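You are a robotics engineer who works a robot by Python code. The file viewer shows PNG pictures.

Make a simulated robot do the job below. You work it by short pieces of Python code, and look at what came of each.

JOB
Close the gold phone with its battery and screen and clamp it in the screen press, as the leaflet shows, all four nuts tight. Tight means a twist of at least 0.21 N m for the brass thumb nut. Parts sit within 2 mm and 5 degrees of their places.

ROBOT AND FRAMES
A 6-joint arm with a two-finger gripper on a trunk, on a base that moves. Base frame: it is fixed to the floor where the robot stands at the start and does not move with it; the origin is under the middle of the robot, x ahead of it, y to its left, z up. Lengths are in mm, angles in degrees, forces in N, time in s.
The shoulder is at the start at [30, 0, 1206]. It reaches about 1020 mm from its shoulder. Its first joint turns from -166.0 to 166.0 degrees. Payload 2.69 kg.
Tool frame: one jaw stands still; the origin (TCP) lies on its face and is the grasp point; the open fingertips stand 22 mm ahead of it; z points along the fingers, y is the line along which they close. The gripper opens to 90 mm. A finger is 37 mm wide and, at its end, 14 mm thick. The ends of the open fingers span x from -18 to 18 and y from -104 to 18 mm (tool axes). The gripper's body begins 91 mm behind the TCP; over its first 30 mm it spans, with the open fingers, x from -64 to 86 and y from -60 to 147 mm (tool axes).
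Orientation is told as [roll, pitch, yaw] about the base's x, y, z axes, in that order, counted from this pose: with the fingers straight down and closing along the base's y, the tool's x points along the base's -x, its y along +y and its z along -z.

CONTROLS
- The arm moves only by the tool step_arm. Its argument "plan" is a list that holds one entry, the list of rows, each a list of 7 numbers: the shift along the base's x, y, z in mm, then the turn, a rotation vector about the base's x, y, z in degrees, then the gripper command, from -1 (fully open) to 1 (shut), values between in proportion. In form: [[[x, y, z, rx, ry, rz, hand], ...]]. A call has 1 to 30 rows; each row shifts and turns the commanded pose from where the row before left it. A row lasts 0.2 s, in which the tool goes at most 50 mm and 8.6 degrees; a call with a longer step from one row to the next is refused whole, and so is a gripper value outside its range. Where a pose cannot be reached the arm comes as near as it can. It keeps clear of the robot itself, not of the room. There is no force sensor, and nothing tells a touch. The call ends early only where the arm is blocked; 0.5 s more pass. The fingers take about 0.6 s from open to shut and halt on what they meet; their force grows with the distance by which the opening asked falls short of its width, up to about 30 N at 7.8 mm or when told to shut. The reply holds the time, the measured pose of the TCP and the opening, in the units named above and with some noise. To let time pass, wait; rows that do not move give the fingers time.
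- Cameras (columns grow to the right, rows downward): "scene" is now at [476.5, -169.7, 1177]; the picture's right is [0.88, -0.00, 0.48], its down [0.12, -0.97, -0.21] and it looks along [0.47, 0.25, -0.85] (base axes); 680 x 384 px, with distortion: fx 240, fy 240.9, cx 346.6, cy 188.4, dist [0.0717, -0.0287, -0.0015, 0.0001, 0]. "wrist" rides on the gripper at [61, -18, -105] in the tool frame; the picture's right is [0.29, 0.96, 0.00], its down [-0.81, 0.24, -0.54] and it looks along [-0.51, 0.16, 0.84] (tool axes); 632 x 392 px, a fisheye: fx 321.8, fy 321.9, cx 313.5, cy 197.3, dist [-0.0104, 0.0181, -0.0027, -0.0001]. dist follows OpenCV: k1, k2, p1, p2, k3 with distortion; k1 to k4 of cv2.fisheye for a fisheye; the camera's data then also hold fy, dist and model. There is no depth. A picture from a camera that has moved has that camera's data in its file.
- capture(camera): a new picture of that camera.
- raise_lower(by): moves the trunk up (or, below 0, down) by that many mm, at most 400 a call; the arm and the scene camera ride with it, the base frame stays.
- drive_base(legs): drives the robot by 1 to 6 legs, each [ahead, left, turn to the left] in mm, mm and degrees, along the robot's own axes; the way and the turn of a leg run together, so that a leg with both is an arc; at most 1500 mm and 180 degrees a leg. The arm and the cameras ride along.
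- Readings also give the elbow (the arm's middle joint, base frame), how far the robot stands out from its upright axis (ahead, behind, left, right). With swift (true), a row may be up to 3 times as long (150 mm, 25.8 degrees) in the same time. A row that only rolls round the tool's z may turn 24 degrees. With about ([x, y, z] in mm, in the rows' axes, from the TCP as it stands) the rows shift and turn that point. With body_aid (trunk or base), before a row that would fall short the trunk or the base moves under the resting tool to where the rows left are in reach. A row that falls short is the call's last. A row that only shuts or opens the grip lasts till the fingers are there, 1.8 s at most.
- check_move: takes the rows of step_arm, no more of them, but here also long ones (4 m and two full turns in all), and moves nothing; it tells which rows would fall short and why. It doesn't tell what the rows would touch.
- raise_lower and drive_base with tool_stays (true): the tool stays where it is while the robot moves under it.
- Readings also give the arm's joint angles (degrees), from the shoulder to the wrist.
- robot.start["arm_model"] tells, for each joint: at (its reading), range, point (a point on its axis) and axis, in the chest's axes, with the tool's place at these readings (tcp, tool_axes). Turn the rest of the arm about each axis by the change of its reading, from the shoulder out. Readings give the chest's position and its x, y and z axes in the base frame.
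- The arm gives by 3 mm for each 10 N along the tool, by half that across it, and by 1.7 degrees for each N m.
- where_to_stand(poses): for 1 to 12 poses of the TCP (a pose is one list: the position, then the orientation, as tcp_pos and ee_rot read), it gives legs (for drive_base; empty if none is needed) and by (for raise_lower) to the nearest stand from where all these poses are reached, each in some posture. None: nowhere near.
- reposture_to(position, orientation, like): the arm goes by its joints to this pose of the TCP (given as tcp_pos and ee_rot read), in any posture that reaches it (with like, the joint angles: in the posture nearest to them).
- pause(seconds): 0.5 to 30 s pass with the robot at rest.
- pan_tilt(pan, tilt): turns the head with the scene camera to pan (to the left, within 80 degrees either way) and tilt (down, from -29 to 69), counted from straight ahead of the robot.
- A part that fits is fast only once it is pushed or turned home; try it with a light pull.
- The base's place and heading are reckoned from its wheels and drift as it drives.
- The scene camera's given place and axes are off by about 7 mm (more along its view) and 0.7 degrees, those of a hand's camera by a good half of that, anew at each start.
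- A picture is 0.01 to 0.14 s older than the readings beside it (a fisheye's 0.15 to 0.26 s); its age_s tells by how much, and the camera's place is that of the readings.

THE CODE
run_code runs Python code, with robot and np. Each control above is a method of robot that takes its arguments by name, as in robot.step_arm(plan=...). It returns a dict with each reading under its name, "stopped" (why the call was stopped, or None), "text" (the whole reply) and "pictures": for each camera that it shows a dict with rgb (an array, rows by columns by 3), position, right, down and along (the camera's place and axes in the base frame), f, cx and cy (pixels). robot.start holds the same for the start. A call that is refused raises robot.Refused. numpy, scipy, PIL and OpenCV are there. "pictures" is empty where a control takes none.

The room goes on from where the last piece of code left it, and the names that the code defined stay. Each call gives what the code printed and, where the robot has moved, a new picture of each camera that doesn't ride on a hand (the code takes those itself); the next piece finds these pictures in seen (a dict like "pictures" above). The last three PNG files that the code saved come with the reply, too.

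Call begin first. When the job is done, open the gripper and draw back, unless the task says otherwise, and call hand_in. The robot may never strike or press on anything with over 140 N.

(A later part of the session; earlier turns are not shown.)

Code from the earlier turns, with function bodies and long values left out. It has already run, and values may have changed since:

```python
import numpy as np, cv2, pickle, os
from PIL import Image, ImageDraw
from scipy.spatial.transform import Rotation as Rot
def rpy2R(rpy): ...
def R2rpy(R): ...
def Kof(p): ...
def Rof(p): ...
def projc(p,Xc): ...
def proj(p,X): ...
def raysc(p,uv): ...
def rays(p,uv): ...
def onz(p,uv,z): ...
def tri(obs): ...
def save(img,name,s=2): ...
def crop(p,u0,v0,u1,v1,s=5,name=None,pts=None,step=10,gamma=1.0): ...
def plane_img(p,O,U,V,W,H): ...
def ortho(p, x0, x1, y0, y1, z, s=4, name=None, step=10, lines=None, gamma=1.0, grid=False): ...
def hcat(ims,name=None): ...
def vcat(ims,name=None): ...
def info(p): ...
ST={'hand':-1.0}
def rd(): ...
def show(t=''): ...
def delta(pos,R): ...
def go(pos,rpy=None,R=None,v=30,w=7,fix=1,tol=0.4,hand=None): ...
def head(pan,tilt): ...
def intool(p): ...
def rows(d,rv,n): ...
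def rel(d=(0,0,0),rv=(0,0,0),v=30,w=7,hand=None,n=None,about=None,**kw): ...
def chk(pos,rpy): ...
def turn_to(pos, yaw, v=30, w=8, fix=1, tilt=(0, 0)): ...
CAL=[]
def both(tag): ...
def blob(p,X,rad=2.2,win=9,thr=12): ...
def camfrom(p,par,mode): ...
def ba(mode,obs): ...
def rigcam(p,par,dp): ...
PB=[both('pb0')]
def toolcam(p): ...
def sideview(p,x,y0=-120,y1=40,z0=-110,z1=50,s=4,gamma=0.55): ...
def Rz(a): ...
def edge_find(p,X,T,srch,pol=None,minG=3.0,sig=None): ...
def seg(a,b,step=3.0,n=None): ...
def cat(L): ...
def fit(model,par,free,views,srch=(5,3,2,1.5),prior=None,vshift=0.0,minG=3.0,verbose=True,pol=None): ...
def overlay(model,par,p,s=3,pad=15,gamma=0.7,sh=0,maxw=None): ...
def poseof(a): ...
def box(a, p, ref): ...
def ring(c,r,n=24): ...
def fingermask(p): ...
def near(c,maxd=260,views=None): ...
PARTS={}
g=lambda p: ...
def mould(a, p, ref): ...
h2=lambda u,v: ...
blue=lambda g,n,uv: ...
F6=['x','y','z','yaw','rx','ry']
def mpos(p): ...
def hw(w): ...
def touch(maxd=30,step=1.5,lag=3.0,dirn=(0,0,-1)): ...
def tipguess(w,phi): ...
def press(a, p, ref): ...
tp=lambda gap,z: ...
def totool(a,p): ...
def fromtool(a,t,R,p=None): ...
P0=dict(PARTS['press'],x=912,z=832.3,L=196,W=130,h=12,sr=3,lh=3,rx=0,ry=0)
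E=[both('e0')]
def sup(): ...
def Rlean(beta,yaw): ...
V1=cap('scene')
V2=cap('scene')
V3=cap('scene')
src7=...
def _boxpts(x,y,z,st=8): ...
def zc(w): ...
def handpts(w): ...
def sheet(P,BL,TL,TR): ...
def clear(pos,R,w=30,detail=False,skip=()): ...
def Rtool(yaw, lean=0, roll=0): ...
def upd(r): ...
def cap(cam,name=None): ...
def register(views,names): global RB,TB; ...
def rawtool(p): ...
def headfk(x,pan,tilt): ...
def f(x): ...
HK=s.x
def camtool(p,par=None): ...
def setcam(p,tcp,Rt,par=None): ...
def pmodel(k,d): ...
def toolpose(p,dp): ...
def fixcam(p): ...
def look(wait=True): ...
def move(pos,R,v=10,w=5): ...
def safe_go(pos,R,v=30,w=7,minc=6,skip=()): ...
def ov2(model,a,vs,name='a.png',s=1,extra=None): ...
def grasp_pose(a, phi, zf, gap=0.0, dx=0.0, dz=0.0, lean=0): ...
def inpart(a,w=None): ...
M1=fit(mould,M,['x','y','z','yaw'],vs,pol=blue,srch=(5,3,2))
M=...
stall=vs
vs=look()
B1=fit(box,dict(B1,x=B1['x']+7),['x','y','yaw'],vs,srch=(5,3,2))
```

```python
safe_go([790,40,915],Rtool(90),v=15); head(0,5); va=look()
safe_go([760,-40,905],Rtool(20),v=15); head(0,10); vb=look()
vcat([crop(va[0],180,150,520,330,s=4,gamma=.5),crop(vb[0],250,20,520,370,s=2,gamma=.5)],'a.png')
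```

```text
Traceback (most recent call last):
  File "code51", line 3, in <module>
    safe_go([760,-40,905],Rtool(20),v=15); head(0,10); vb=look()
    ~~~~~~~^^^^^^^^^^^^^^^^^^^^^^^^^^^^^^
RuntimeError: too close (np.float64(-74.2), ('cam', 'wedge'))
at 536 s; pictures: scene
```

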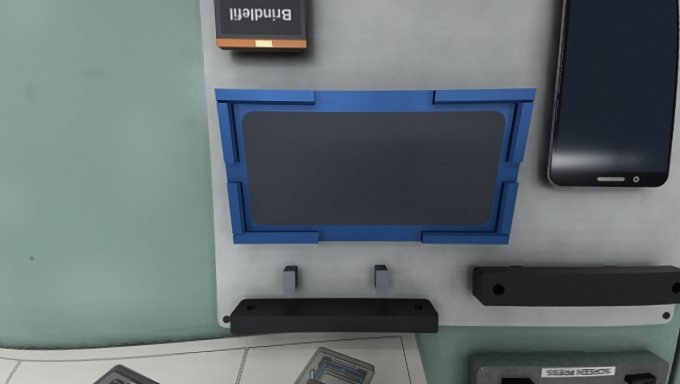

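```python
src7=src7.replace("m=(W[:,0]>800)&(W[:,0]<990)&(W[:,2]<1010)","m=(W[:,0]>800+(W[:,2]-822)*0.537+(90-W[:,1])*0.08)&(W[:,0]<990)&(W[:,2]<1010)"); exec(src7); open('lib7.py','w').write(src7)
safe_go([760,-40,905],Rtool(20),v=15); head(0,10); vb=look()
B1=dict(x=778,y=40,z=843,yaw=90,rx=0,ry=0,L=126,W=11,h=20,r=4)
B1=fit(box,B1,['x','y','z','yaw','W','L'],[va[0],vb[0],vs[0],vs[1]],srch=(8,5,3,2))
vcat([overlay(box,B1,va[0],s=4,pad=40,gamma=.5),overlay(box,B1,vb[0],s=2,pad=40,gamma=.5)],'a.png')
```

```text
{'x': 778.97, 'y': 39.92, 'z': 843.26, 'yaw': 89.43, 'L': 122.95, 'W': 9.67} n [80, 82, 37, 36] med 0.14 in 0.97
at 541 s; pictures: scene, a.png
```

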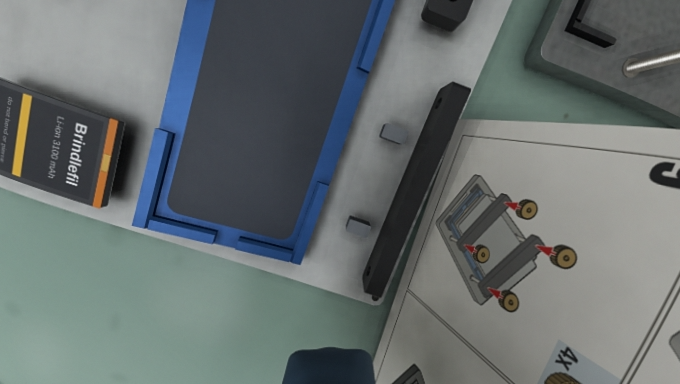

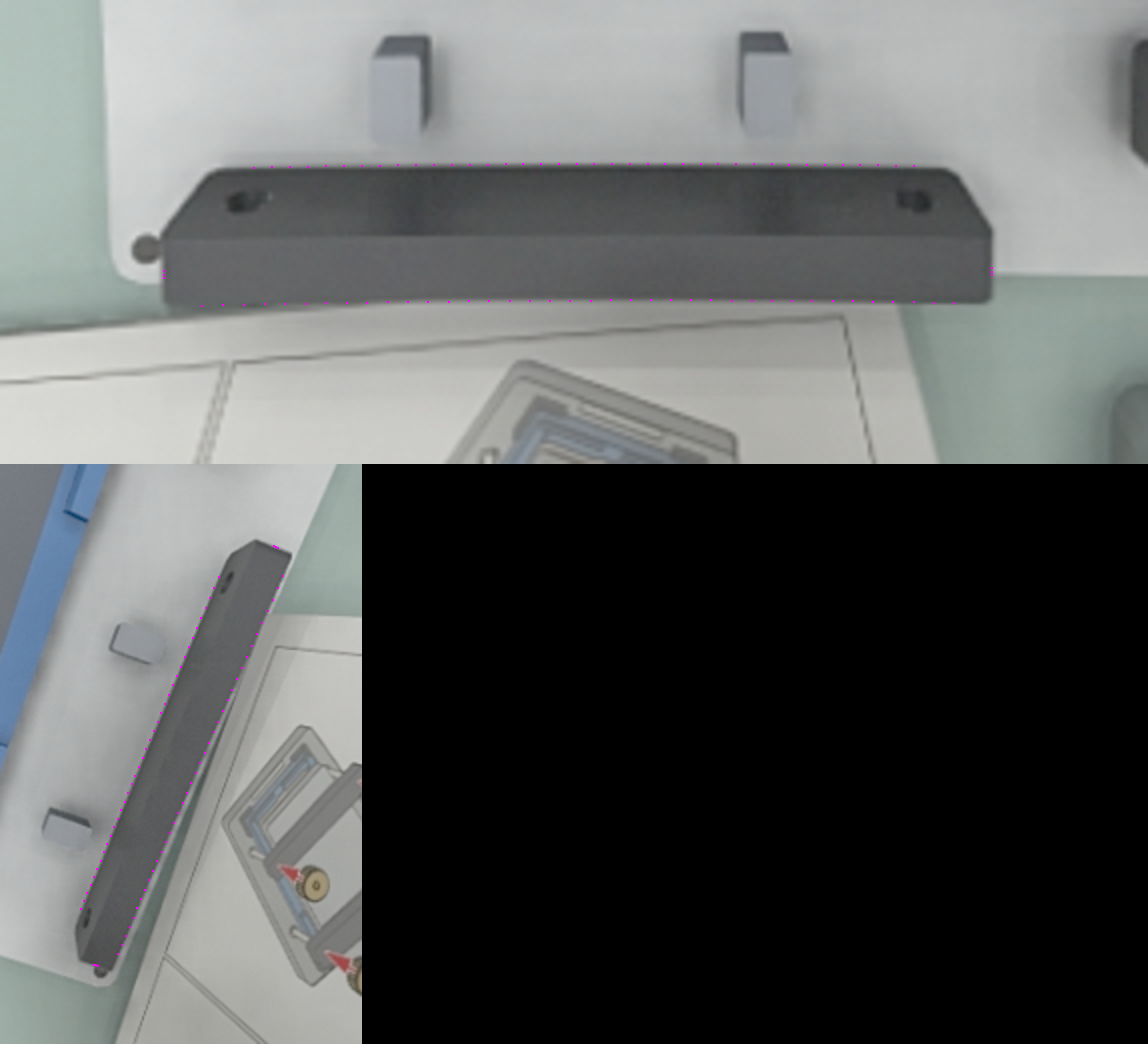

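```python
PARTS['bar1']=B1
safe_go([700,20,930],Rtool(70)); rel(hand=-1,n=4); head(0,18)
pos,R=grasp_pose(M,10.1,16,gap=1.6)
safe_go(pos+[0,0,55],R); safe_go(pos+[0,0,25],R,v=15)
vs=look(); M=fit(mould,M,['x','y','z','yaw','rx','ry'],vs,pol=blue,srch=(5,3,2))
M.update(rx=8.93,ry=0)
for dz in (14,10,6,3,0.5):
    pos,R=grasp_pose(M,10.1,16,gap=1.4)
    move(pos+[0,0,dz],R,v=4)
    vs=look(); M=fit(mould,M,['x','y','z','yaw'],vs,pol=blue,srch=(4,2),verbose=False); pos,R=grasp_pose(M,10.1,16,gap=1.4)
    err=ST['pos']-pos-[0,0,dz]; print(dz,'err',err,inpart(M),ST['w'])
    if dz<10 and (abs(err[0])>1.4 or err[2]>1.8): break
ov2(mould,M,vs)
```

```text
{'x': 687.52, 'y': 62.3, 'z': 837.73, 'yaw': 89.65, 'rx': 8.15, 'ry': 0.0} n [76, 137] med 0.20 in 0.87 
14 err [0.96 0.1  0.1 ] ('fixtip', [-0.0, 48.4, 8.2], 'capsule', [-0.4, -51.6, 14.4], 'relrot', [10.6, 0.4, -0.2]) 90.1
10 err [-0.57 -0.25 -0.97] ('fixtip', [-0.3, 48.9, 2.9], 'capsule', [0.3, -51.0, 10.2], 'relrot', [10.0, -0.0, 0.3]) 90.1
6 err [ 0.41 -0.12  0.97] ('fixtip', [-0.1, 47.6, 1.0], 'capsule', [-0.4, -52.3, 8.1], 'relrot', [10.1, -0.0, -0.2]) 90.1
3 err [-0.58 -0.5  -0.17] ('fixtip', [-0.5, 47.9, -3.2], 'capsule', [-0.7, -51.9, 3.9], 'relrot', [10.1, -0.0, -0.1]) 90.1
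0.5 err [ 0.5   0.29 -0.69] ('fixtip', [0.2, 46.4, -6.0], 'capsule', [0.9, -53.5, 1.1], 'relrot', [10.1, 0.1, 0.4]) 90.1
at 553 s; pictures: scene, a.png
```

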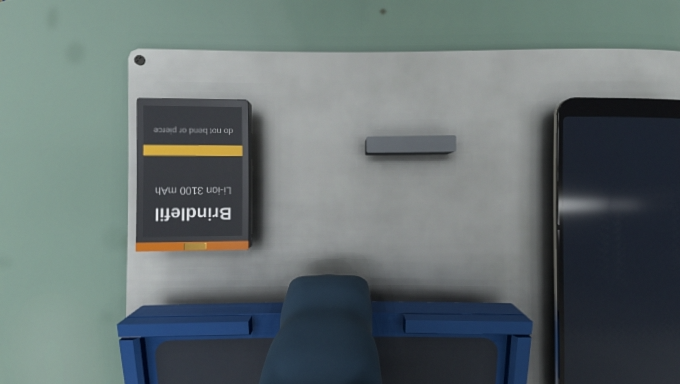

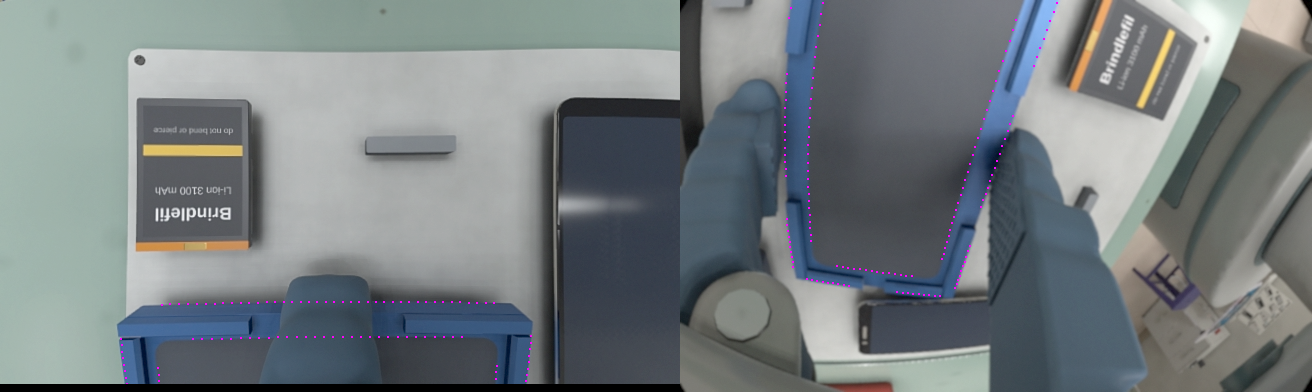

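```python
rel([0,0,-0.8],n=1); show()
rel(hand=hw(84),n=3); show(); rel(hand=hw(78),n=3); show()
vs=look(); M2=fit(mould,M,F6,vs,pol=blue,srch=(4,2)); print(inpart(M2))
rel([0,0,8],v=2); vs=look(); show()
t,R=totool(M2,vs[0]) if False else (None,None)
M3=fit(mould,dict(M2,z=M2['z']+7),F6,vs,pol=blue,srch=(8,4,2)); print(inpart(M3))
ov2(mould,M3,vs)
```

```text
pos [647.33  63.9  858.49] rpy [19.1   0.   89.98] w 90.1 q [-2.3, 29.0, 0.0, 121.3, 1.2, 48.7, -88.6] t 553.3
 pos [647.96  63.98 858.49] rpy [19.1   0.   89.88] w 87.8 q [-2.3, 29.0, 0.0, 121.2, 1.1, 48.7, -88.6] t 554.3
 pos [647.88  64.1  858.59] rpy [19.1   0.   89.98] w 87.6 q [-2.3, 28.9, 0.0, 121.2, 1.1, 48.6, -88.6] t 555.1
{'x': 687.35, 'y': 63.23, 'z': 837.69, 'yaw': 89.77, 'rx': 7.87, 'ry': 0.08} n [60, 102] med 0.21 in 0.86 
('fixtip', [0.4, 45.8, -5.5], 'capsule', [0.9, -51.4, -1.0], 'relrot', [11.0, -0.1, 0.3])
 pos [647.85  63.85 867.85] rpy [19.1  -0.1  89.88] w 87.6 q [-2.4, 27.9, 0.0, 121.2, 1.2, 49.7, -88.5] t 557.0
{'x': 686.81, 'y': 63.58, 'z': 845.98, 'yaw': 89.58, 'rx': 8.17, 'ry': 0.09} n [62, 110] med 0.22 in 0.80 
('fixtip', [-0.0, 45.8, -5.5], 'capsule', [0.5, -51.4, -0.9], 'relrot', [10.9, -0.1, 0.3])
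at 557 s; pictures: scene, a.png
```

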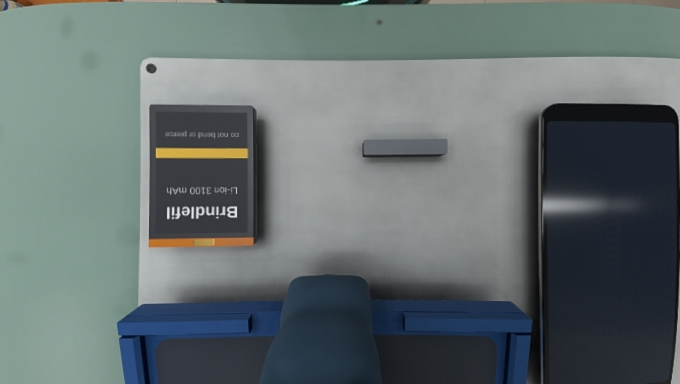

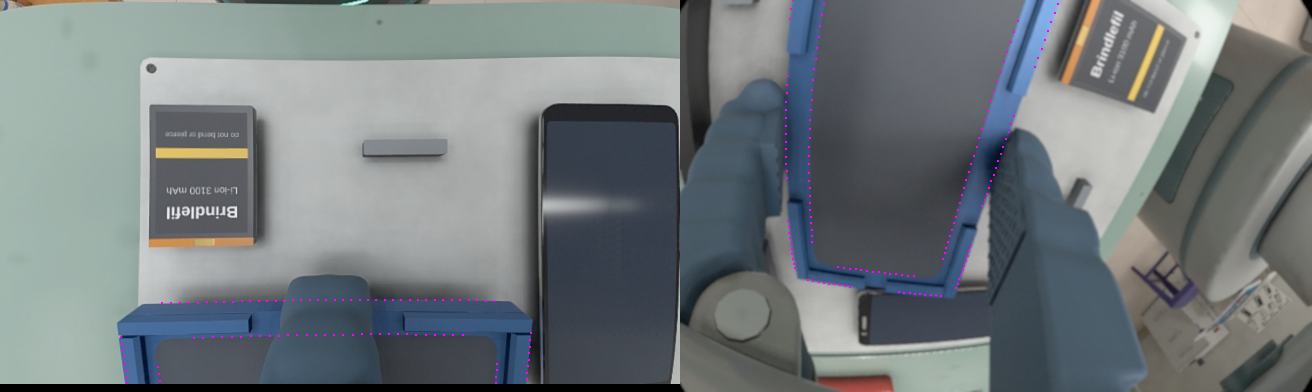

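```python
HELD=dict(a=M3,tR=totool(M3,vs[0]))
def toolfor(a_target):
    t,Rr=HELD['tR']; c,R=poseof(a_target); Rt=R@Rr.T; return c-Rt@t,Rt
def heldnow(): return fromtool(HELD['a'],*HELD['tR'])
rel([0,0,55],v=10)
tgt=lambda x,y,z,yaw=0,rx=0,ry=0:dict(x=x,y=y,z=z,yaw=yaw,rx=rx,ry=ry)
safe_go(*toolfor(tgt(680,150,915,45)),v=20,w=5); safe_go(*toolfor(tgt(720,195,915,0)),v=20,w=5)
vs=look(); M4=fit(mould,heldnow(),F6,vs,pol=blue,srch=(4,2)); print(inpart(M4))
for p in [V1,V2,V3,E[0][0]]+[a for a,b in PB]:
    ds=p['raw']['position']-(p['tcp']+p['Rt']@headfk(HK,*p['head'])[0]); 
    if 'bl' not in p: p['tcp']=p['tcp']+.7*ds; p['bl']=1
    fixcam(p); fingermask(p)
ims=[ortho(p,805,880,125,265,832.3,s=5,gamma=.6,grid=True) for p in (V3,E[0][0],PB[4][0],V1)]
vcat([hcat(ims[:2]),hcat(ims[2:])],'a.png')
```

```text
{'x': 722.28, 'y': 192.65, 'z': 914.25, 'yaw': 0.25, 'rx': 0.39, 'ry': 0.39} n [60, 111] med 0.18 in 0.99 
('fixtip', [-0.3, 45.9, -6.0], 'capsule', [0.2, -51.3, -0.2], 'relrot', [10.2, -0.1, 0.3])
at 564 s; pictures: scene, a.png
```

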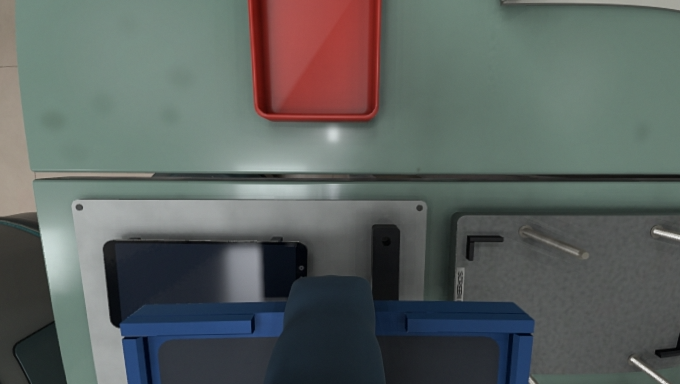

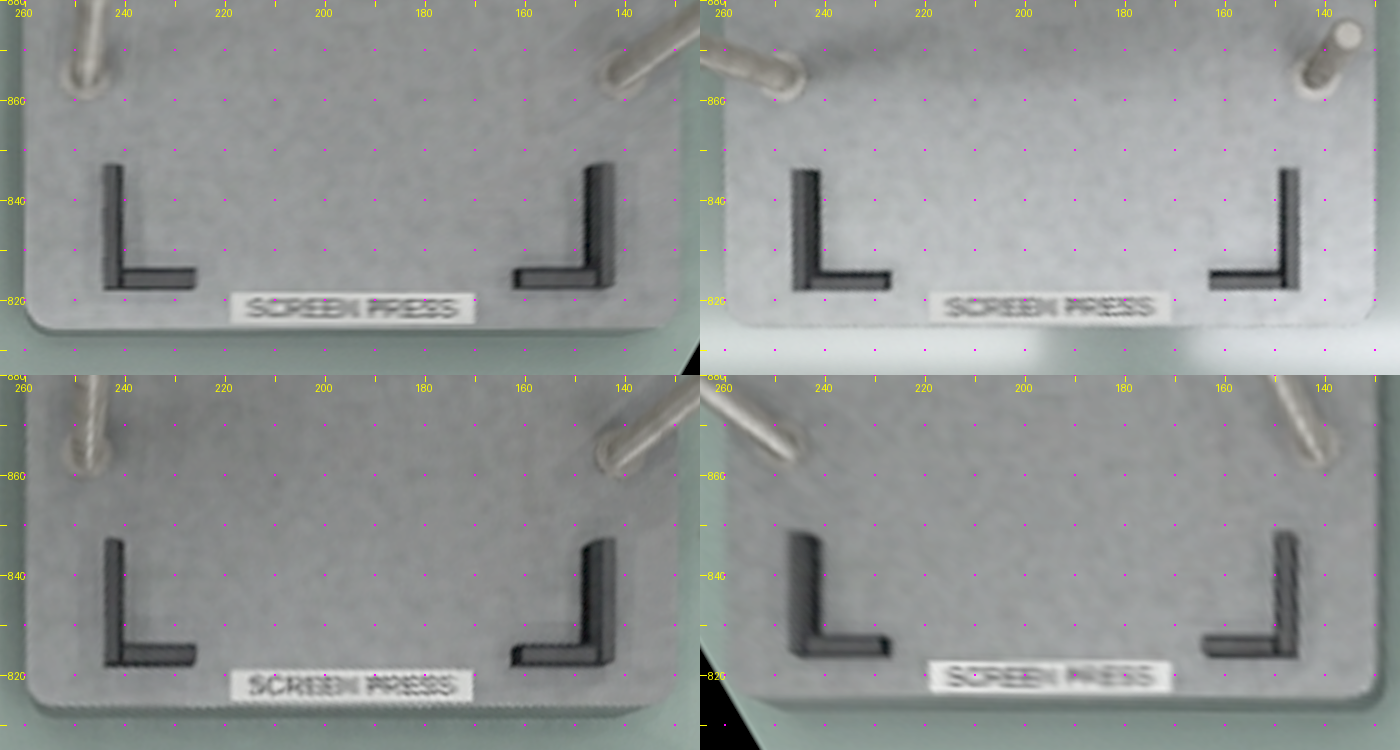

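```python
src10=r'''
def maskbox(p,a,zs=None,grow=1.0):
    c,R=poseof(a); zs=zs or (a.get('hw',0),-a['h']); L,W=a['L']/2+grow,a['W']/2+grow
    t=np.linspace(-1,1,15); P=np.array([[s*L,u*W,z] for s in(1,-1) for u in t for z in zs]+[[u*L,s*W,z] for s in(1,-1) for u in t for z in zs])@R.T+c
    P=P[(P-p['position'])@p['along']>8]
    m=np.zeros(p['rgb'].shape[:2],np.uint8)
    if len(P)>2: cv2.fillConvexPoly(m,cv2.convexHull(np.clip(proj(p,P),-3000,3000).astype(np.int32)),1)
    q=dict(p); q['mask']=p['mask']|(cv2.dilate(m,np.ones((5,5),np.uint8))>0); return q
def press2(a,p,ref):
    out=[press(a,p,ref)]; c,R=poseof(a)
    if a.get('label',True):
        x0,x1,w=a['lx0'],a['lx1'],a['lw']
        X,T=cat([seg([x0,-22,0],[x0,22,0],n=10),seg([x1,-22,0],[x1,22,0],n=10),seg([x0+1.5,w,0],[x1-1.5,w,0],n=3),seg([x0+1.5,-w,0],[x1-1.5,-w,0],n=3)])
        out.append((X@R.T+c,T@R.T))
    return cat(out)
'''
open('lib10.py','w').write(src10); exec(src10)
pv=[V1,V2,V3,E[0][0]]+[a for a,b in PB[1:]]
P1=dict(P0,x=912,y=194.7,z=832,Li=172,Wi=92,lt=3.5,lh=3,sx=48,sy=53,sr=2.9,L=196,W=130,lx0=-96.3,lx1=-90.5,lw=24,use='bl',top=True)
P1=fit(press2,P1,['x','y','z','yaw','L','W','Li','Wi','lt','lh','lx0','lx1','lw'],pv,srch=(3,2,1.5),vshift=0.3,verbose=2)
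P2=fit(press2,dict(P1,use='s',label=False),['sx','sy','sr'],pv,srch=(2,1.5),vshift=0.3)
ims=[overlay(press2,dict(P1,use='bls'),pv[j],maxw=680,sh=P1['_sh'][j]) for j in (2,3)]
hcat(ims,'b.png')
PR=dict(P1,use='bl')
HELD['tR']=totool(M4,vs[0])
safe_go(*toolfor(tgt(912,194.7,900,0)),v=20,w=5)
vs=look(); Mh=heldnow(); show()
Pn=fit(press2,PR,['x','y','yaw'],[maskbox(p,Mh) for p in vs],srch=(5,3,2))
hcat([overlay(press2,Pn,p,s=1,pad=700) for p in vs],'a.png')
```

```text
{'x': 912.64, 'y': 194.87, 'z': 832.52, 'yaw': 0.03, 'L': 196.38, 'W': 130.22, 'Li': 174.37, 'Wi': 91.99, 'lt': 3.44, 'lh': 5.13, 'lx0': -97.69, 'lx1': -91.02, 'lw': 24.15} n [186, 174, 179, 176, 127, 157, 117, 132] med 0.14 in 0.94 shift [[1.2, 0.0, 0.0], [0.2, -0.1, 1.5], [-0.4, 0.3, 1.6], [0.3, 0.3, 0.1], [-0.0, 0.3, 0.0], [-0.1, -0.0, 0.0], [0.0, -0.0, -0.1], [-0.5, -0.1, -0.1]]
{'sx': 47.99, 'sy': 53.0, 'sr': 2.42} n [78, 80, 77, 77, 22, 72, 55, 40] med 0.37 in 0.66 
 pos [909.14 237.63 914.9 ] rpy [10.3   0.1  -0.02] w 87.6 q [-13.3, 44.5, 0.0, 77.6, 12.2, 56.0, 6.6] t 567.2
{'x': 911.44, 'y': 195.69, 'yaw': 0.15} n [85, 0] med 0.25 in 0.93
at 567 s; pictures: scene, b.png, a.png
```

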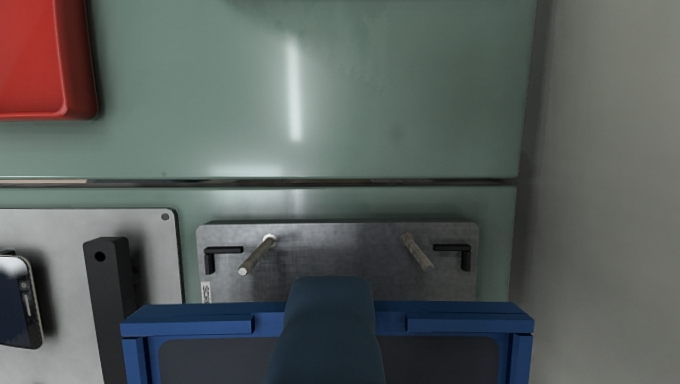

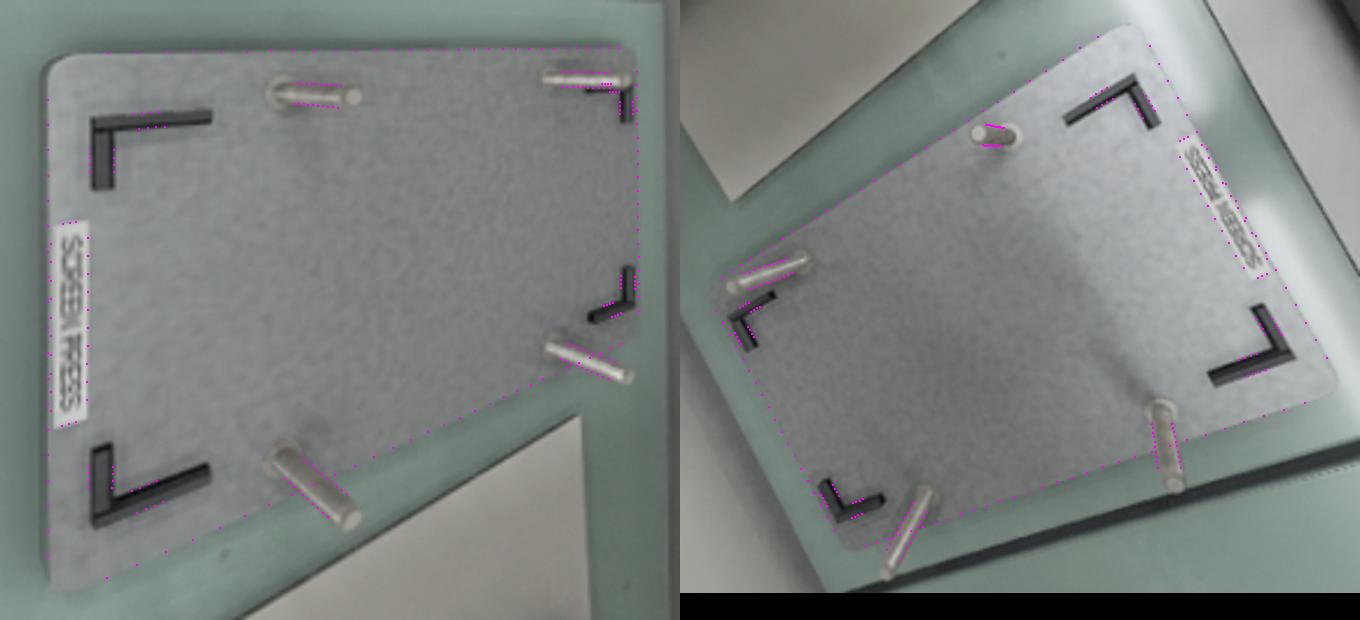

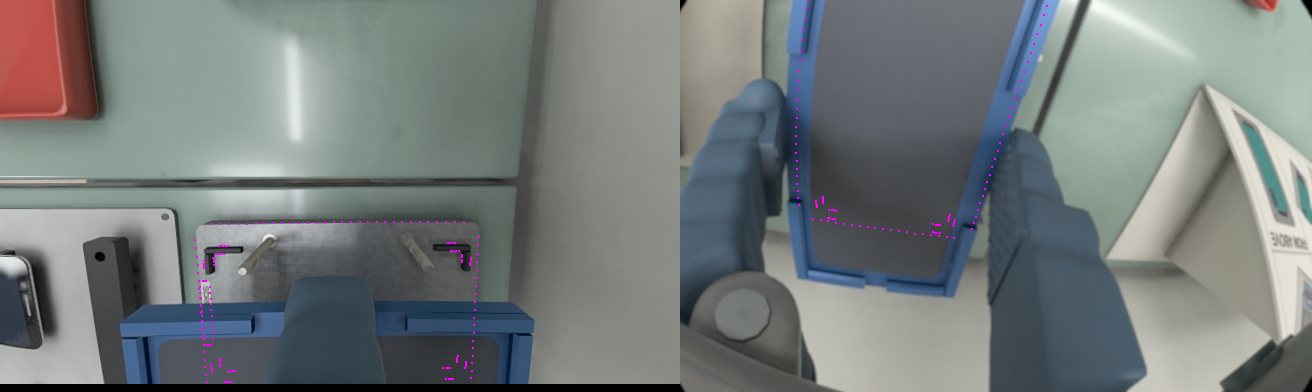

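```python
print({k:round(float(Mh[k]),2) for k in F6})
move(*toolfor(tgt(911.8,195.2,880,0)),v=6); vs=look()
move(*toolfor(tgt(911.8,195.2,866,0)),v=6); vs=look(); Mh=heldnow(); print({k:round(float(Mh[k]),2) for k in F6})
mv=[maskbox(p,Mh) for p in vs]
Pn=fit(press2,dict(PR,use='bl',label=False,top=False,h=12.5),['x','y','z','yaw'],mv,srch=(5,3,2))
Pn2=fit(press2,dict(Pn,use='l'),['x','y','Li','lh','lt'],mv,srch=(3,2))
crop(vs[0],130,180,540,330,s=3,gamma=.6,pts=proj(vs[0],press2(dict(Pn,use='bls'),vs[0],Pn)[0]),name='a.png')
hcat([crop(vs[0],150,200,250,300,s=6,gamma=.5),crop(vs[0],420,200,520,300,s=6,gamma=.5)],'b.png')
```

```text
{'x': 909.16, 'y': 195.66, 'z': 899.18, 'yaw': -0.35, 'rx': 0.09, 'ry': 0.19}
{'x': 911.15, 'y': 195.39, 'z': 865.76, 'yaw': -0.35, 'rx': 0.09, 'ry': -0.11}
{'x': 911.23, 'y': 195.19, 'z': 832.55, 'yaw': 0.1} n [66, 14] med 0.22 in 0.72 
{'x': 911.27, 'y': 197.12, 'Li': 174.23, 'lt': 1.5, 'lh': 7.92} n [32, 0] med 0.12 in 0.97
at 570 s; pictures: scene, a.png, b.png
```

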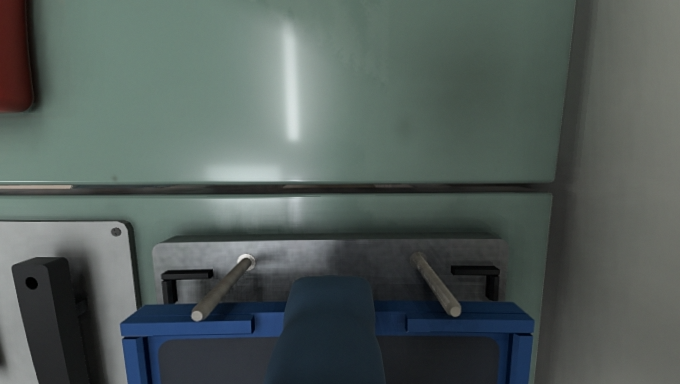

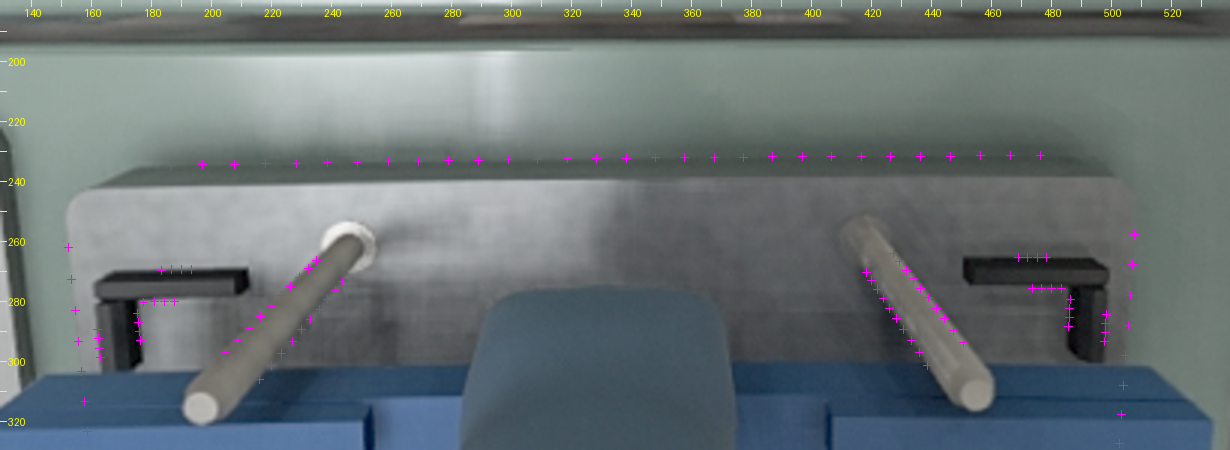

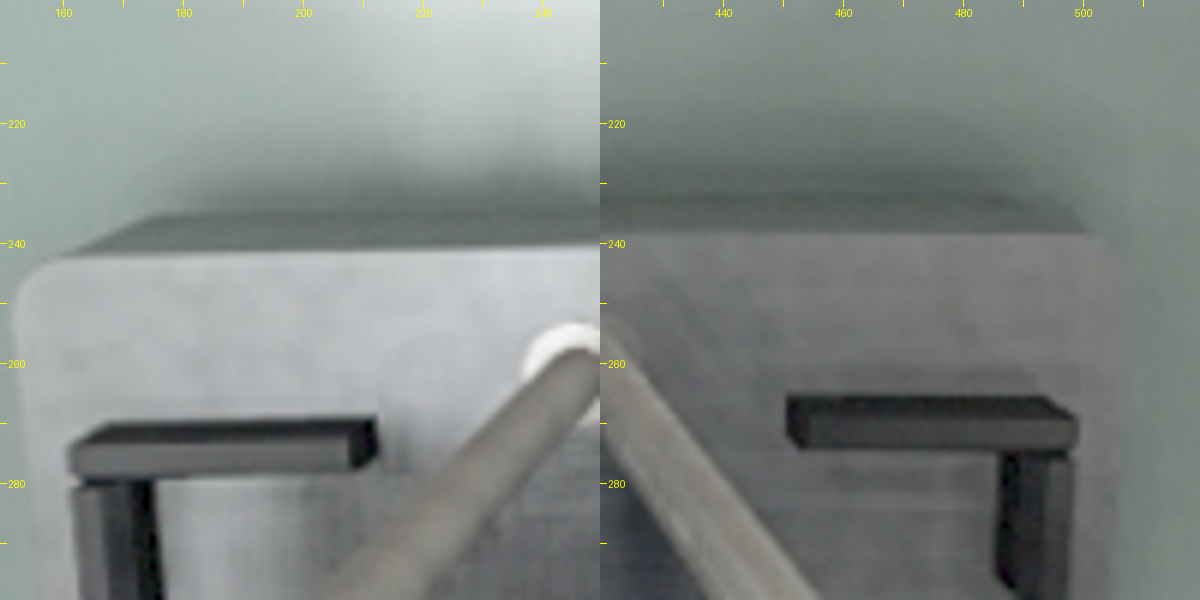

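```python
PR=dict(Pn)
def pfit(vs,masks=(),free=('x','y','z','yaw'),srch=(4,2),verbose=False,**kw):
    global PR
    mv=vs
    for m in masks: mv=[maskbox(p,m) for p in mv]
    PR=fit(press2,dict(PR,**kw),list(free),mv,srch=srch,verbose=verbose,prior=dict(z=0.5,yaw=0.1,x=2,y=2))
    return PR
def relto(a,b):
    c,R=poseof(b); c2,R2=poseof(a); return np.round(R.T@(c2-c),2),np.round(Rot.from_matrix(R.T@R2).as_euler('xyz',degrees=True),2)
def onto(b,dx=0,dy=0,dz=0,yaw=0,rx=0,ry=0):
    c,R=poseof(b); q=c+R@[dx,dy,dz]; return tgt(q[0],q[1],q[2],b['yaw']+yaw,rx,ry)
for dz in (10,5.5,2.5,0.3):
    move(*toolfor(onto(PR,dz=8.2+dz)),v=4); vs=look(); Mh=heldnow(); pfit(vs,[Mh],use='bls',sr=2.9)
    d,r_=relto(Mh,PR); print(dz,d-[0,0,8.2],r_,ST['w'])
    if dz<6 and (max(abs(d[:2]))>1.3 or d[2]-8.2-dz>1.8): break
ov2(mould,Mh,vs)
```

```text
10 [ 0.95 -0.11  9.14] [-0.01 -0.11  0.03] 87.6
5.5 [-0.01 -0.07  5.3 ] [-0.01 -0.21 -0.03] 87.6
2.5 [-0.53  0.02  2.2 ] [ 0.09  0.59 -0.17] 87.6
0.3 [-0.43 -0.04 -0.15] [-0.21  0.09 -0.18] 87.6
at 574 s; pictures: scene, a.png
```

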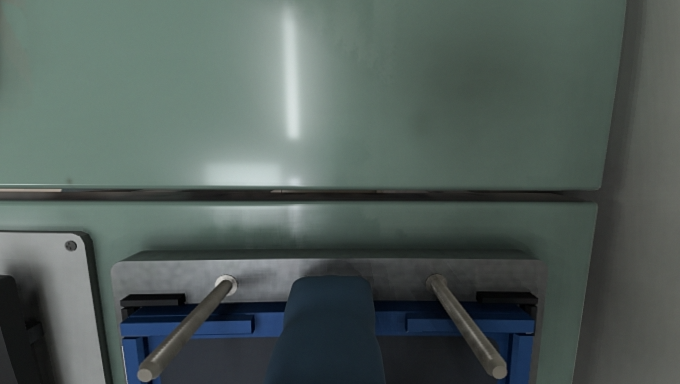

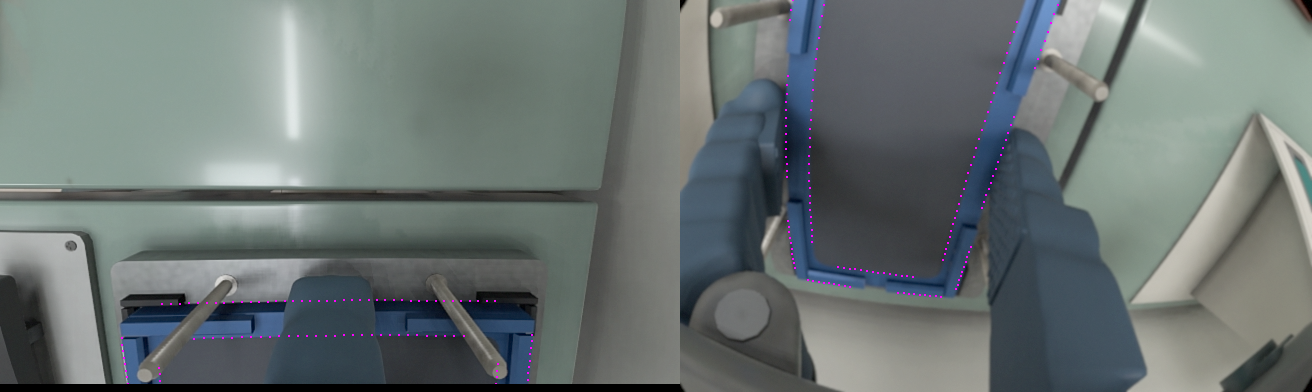

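```python
rel([0.3,0,-0.7],n=1); show()
rel(hand=-1,n=4); show()
rel([0,0.8,3],n=2); rel([0,0,12],v=3); rel([0,0,55],v=12)
safe_go([905,215,935],Rtool(0)); head(0,22); v1=look()
safe_go([850,150,955],Rtool(-15)); head(-10,5); v2=look()
MP=dict(M,**onto(PR,dz=8.2))
MP=fit(mould,MP,F6,v1+v2,pol=blue,srch=(4,2),vshift=.3)
Pn=pfit(v1+v2,[MP],use='bl',label=True,verbose=True); print(relto(MP,Pn))
vcat([hcat([overlay(mould,MP,p,s=1,pad=700) for p in v]) for v in (v1,v2)],'a.png')
```

```text
pos [912.36 237.46 856.89] rpy [9.9  0.   0.48] w 87.6 q [-13.3, 49.1, 0.0, 78.4, 12.7, 50.7, 4.9] t 574.8
 pos [912.52 237.74 856.79] rpy [10.1  -0.2   0.58] w 90.0 q [-13.3, 49.1, 0.0, 78.5, 12.9, 50.5, 4.6] t 575.8
Traceback (most recent call last):
  File "code59", line 6, in <module>
    safe_go([850,150,955],Rtool(-15)); head(-10,5); v2=look()
    ~~~~~~~^^^^^^^^^^^^^^^^^^^^^^^^^^
RuntimeError: too close (np.float64(-2.0), ('mov', 'leaf'))
at 581 s; pictures: scene
```

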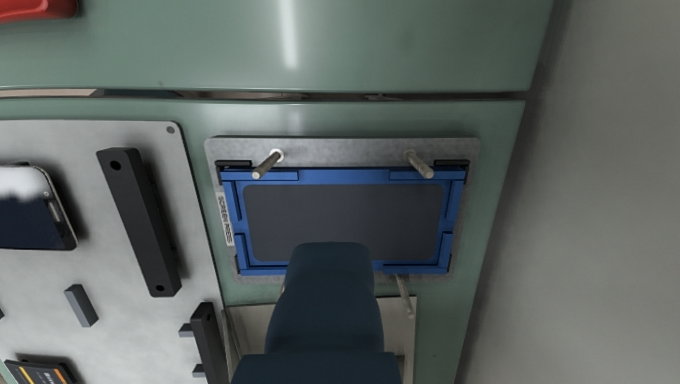

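```python
def poseB():
    rel(hand=hw(15),n=4); safe_go([900,235,935],Rtool(45)); safe_go([965,228,925],Rtool(90)); head(8,8); return look()
def leaveB():
    safe_go([880,235,935],Rtool(60)); safe_go([740,200,940],Rtool(0))
v2=poseB()
MP=dict(M,**onto(PR,dz=8.2))
MP=fit(mould,MP,F6,v1+v2,pol=blue,srch=(4,2),vshift=.3)
Pn=pfit(v1+v2,[MP],use='bl',label=True,verbose=True); print(relto(MP,Pn))
hcat([overlay(mould,MP,v2[0],s=2,pad=60),overlay(press2,dict(Pn,use='bs'),v2[0],s=2,pad=20)],'a.png')
```

```text
{'x': 911.28, 'y': 195.5, 'z': 841.53, 'yaw': 0.11, 'rx': -0.16, 'ry': 0.05} n [149, 124, 192, 153] med 0.21 in 0.89 
{'x': 911.53, 'y': 195.79, 'z': 832.19, 'yaw': -0.01} n [81, 43, 107, 29] med 0.47 in 0.68 
(array([-0.25, -0.29,  9.34]), array([-0.16,  0.05,  0.12]))
at 588 s; pictures: scene, a.png
```

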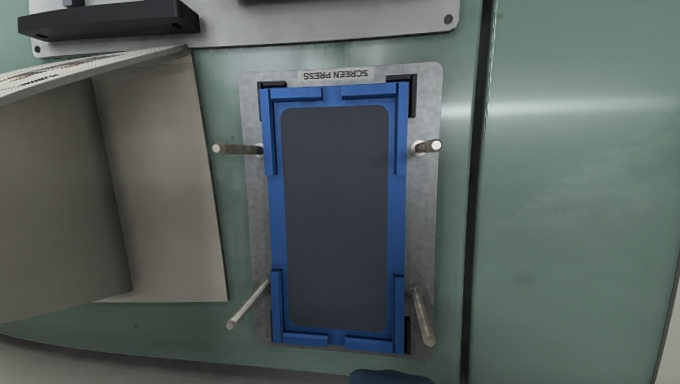

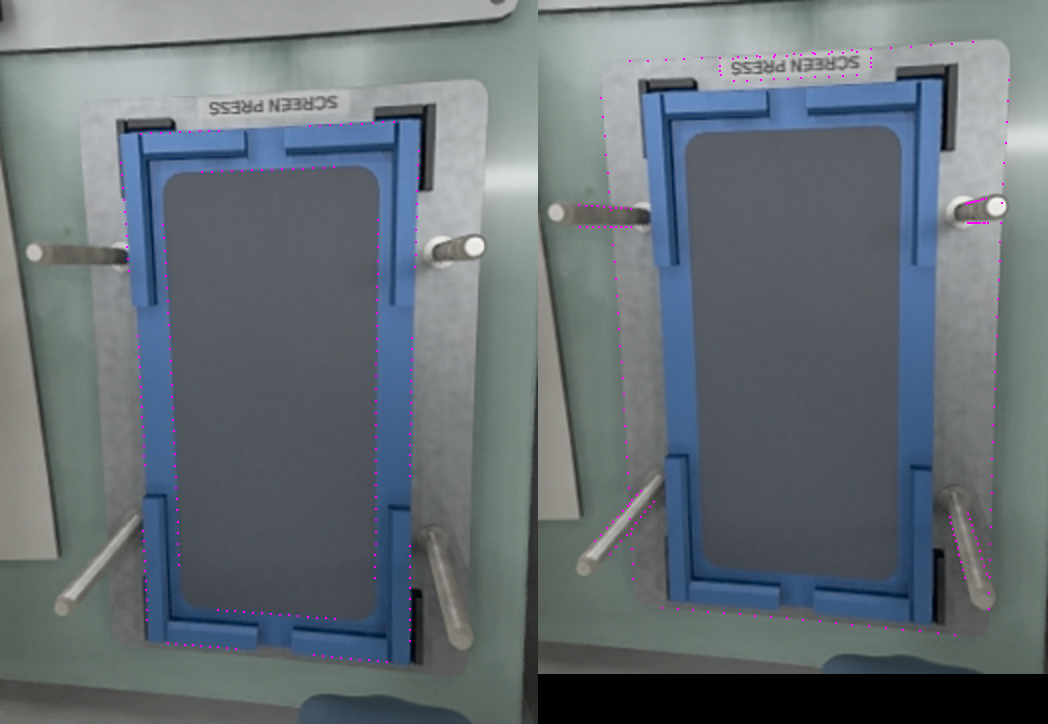

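```python
PARTS['mould']=MP
leaveB(); safe_go([680,-100,930],Rtool(0)); head(0,20)
PH=[]
safe_go([620,-200,885],Rtool(0)); PH+=look()
safe_go([620,-330,880],Rtool(0)); head(0,8); PH+=look()
safe_go([620,-425,875],Rtool(0)); head(0,-12); PH+=look()
safe_go([740,-262,885],Rtool(90)); head(0,10); PH+=look()
vcat([crop(PH[4],110,20,560,230,s=3,gamma=.7),crop(PH[2],110,90,560,310,s=3,gamma=.7)],'a.png')
save(PH[6],'b.png',2)
```

```text
at 608 s; pictures: scene, a.png, b.png
```

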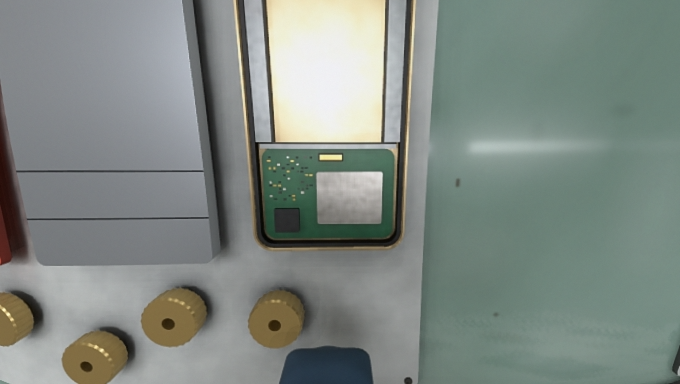

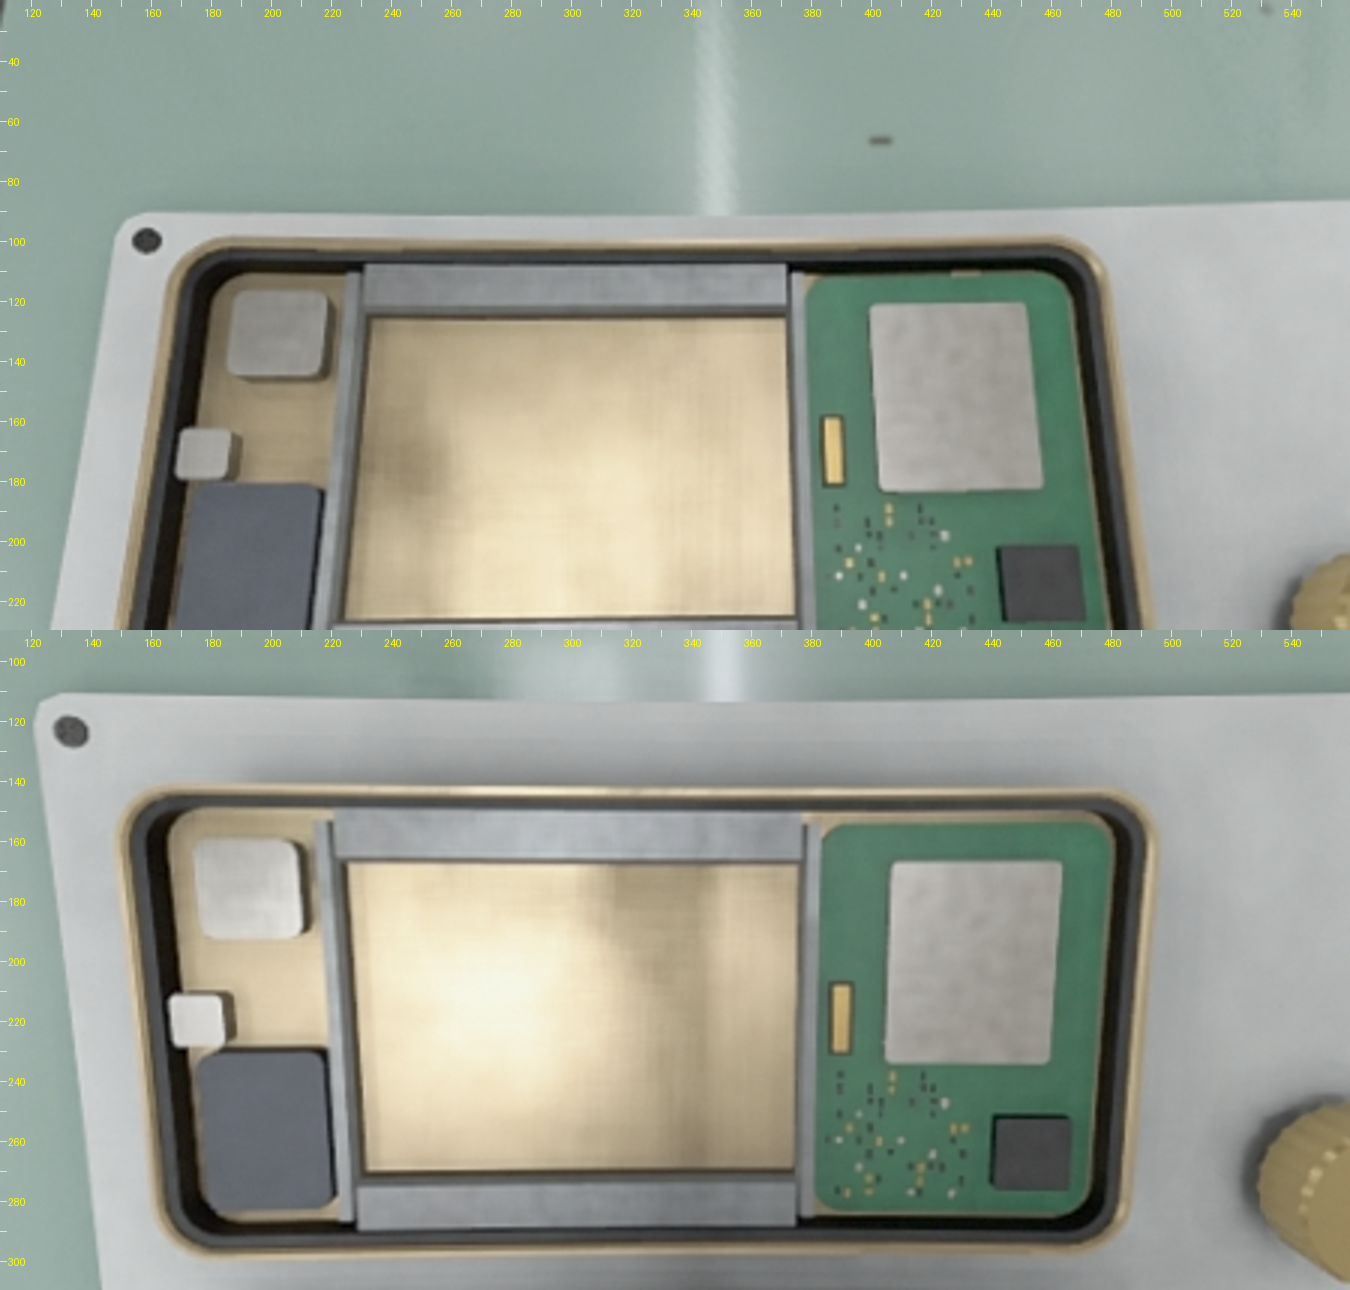

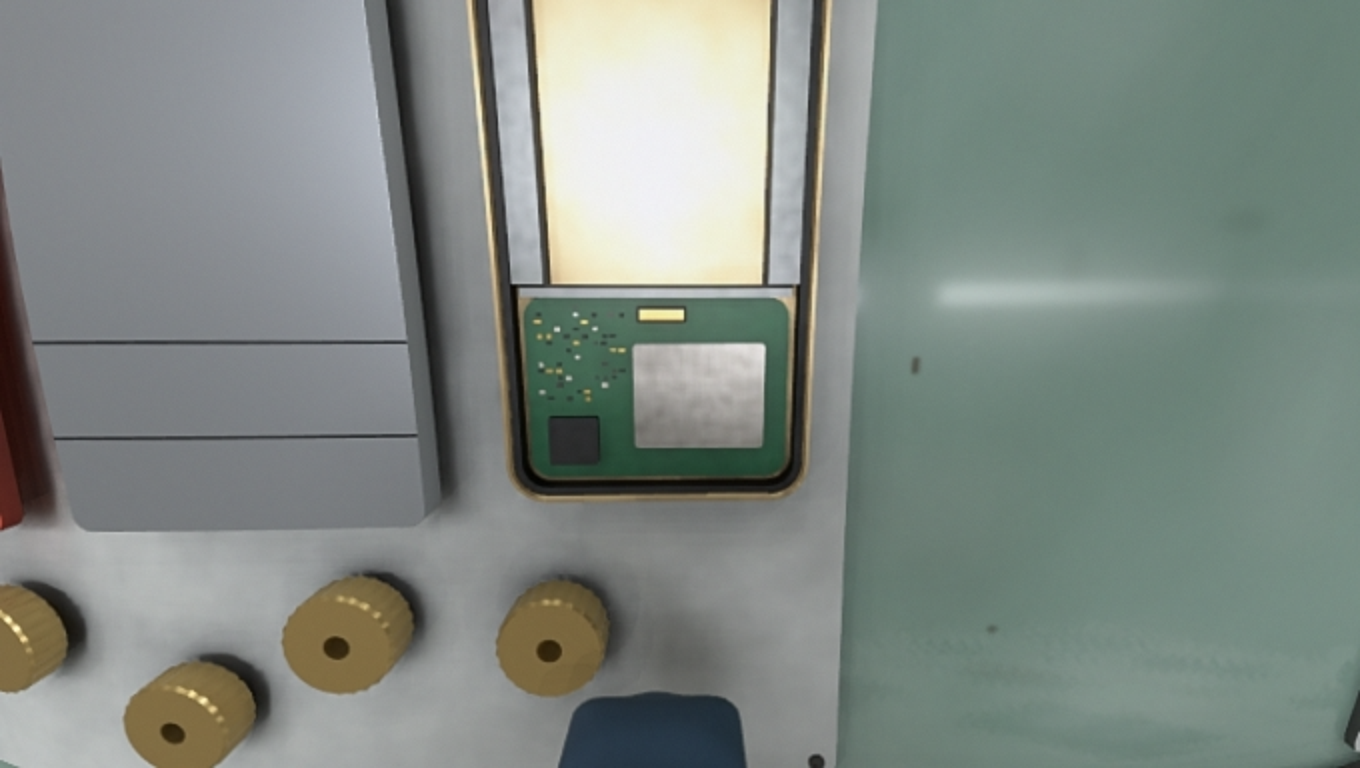

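```python
for i in range(0,len(CAL),2):
    a,b=CAL[i],CAL[i+1]
    if 'bl' not in a:
        ds=a['raw']['position']-(a['tcp']+a['Rt']@headfk(HK,*a['head'])[0]); a['tcp']=a['tcp']+.7*ds; a['bl']=1
    b['tcp']=a['tcp'].copy(); fixcam(a); fixcam(b)
pv=[p for p in PH[::2]]+near(np.array([617,-262,838.]),215,[p for p in CAL if p['cam']=='scene'])
print(len(pv))
gold=lambda g,n,uv: np.abs(g[...,0]-g[...,2])
base=dict(x=617.5,y=-262.4,z=838,yaw=-0.16,rx=0,ry=0,h=0,top=True,r=10)
Ri=fit(box,dict(base,L=151.5,W=71.6),['x','y','z','yaw','L','W'],pv,srch=(3,2,1.5),vshift=.3,verbose=2)
Ro=fit(box,dict(base,L=154.5,W=74.5,z=839,top=False,h=7),['x','y','z','L','W','h'],pv,srch=(2.5,2,1.5),vshift=.3,pol=gold)
Pk=fit(box,dict(base,x=605.5,L=71,W=52,z=832.5,r=3),['x','y','z','L','W'],pv,srch=(3,2,1.5),vshift=.3,pol=gold)
Sh=fit(box,dict(base,x=669,y=-252.3,L=26,W=32,z=835,r=3),['x','y','z','L','W'],pv,srch=(4,2,1.5),vshift=.3)
Lg=fit(box,dict(base,L=146.5,W=66.5,z=836.5,r=10),['x','y','z','L','W'],pv,srch=(2,1.5),vshift=.3)
im=[]
for j in (1,2):
    p=pv[j]; pts=np.concatenate([proj(p,box(a,p,a)[0]+a['_sh'][j]) for a in (Ri,Ro,Pk,Sh,Lg)]); u0,v0=(pts.min(0)-8).astype(int); u1,v1=(pts.max(0)+8).astype(int)
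    I=crop(p,u0,v0,u1,v1,s=4,gamma=.7); d=ImageDraw.Draw(I)
    for u,v in pts: d.ellipse([(u-u0+.5)*4-1,(v-v0+.5)*4-1,(u-u0+.5)*4+1,(v-v0+.5)*4+1],fill=(255,0,255))
    im.append(I)
vcat(im,'a.png')
```

```text
7
{'x': 617.57, 'y': -262.08, 'z': 838.66, 'yaw': -0.06, 'L': 150.6, 'W': 71.34} n [52, 120, 120, 79, 120, 119, 67] med 0.15 in 0.92 shift [[0.3, -0.1, -0.1], [-0.0, -0.1, 0.0], [0.0, -0.0, -0.3], [-0.6, 0.1, 0.9], [-0.3, 0.0, 0.1], [0.1, 0.2, 0.0], [-0.0, -0.6, -0.4]]
{'x': 617.58, 'y': -262.06, 'z': 838.52, 'h': 7.02, 'L': 154.23, 'W': 74.62} n [55, 124, 124, 82, 124, 124, 68] med 0.12 in 0.99 
{'x': 606.06, 'y': -262.09, 'z': 833.36, 'L': 72.21, 'W': 52.26} n [3, 74, 74, 51, 74, 74, 46] med 0.08 in 0.99 
{'x': 668.52, 'y': -252.28, 'z': 836.94, 'L': 26.07, 'W': 32.16} n [25, 28, 28, 28, 28, 28, 16] med 0.07 in 1.00 
{'x': 617.34, 'y': -262.05, 'z': 836.85, 'L': 145.85, 'W': 67.45} n [47, 101, 101, 76, 112, 112, 63] med 0.14 in 0.91
at 608 s; pictures: a.png
```

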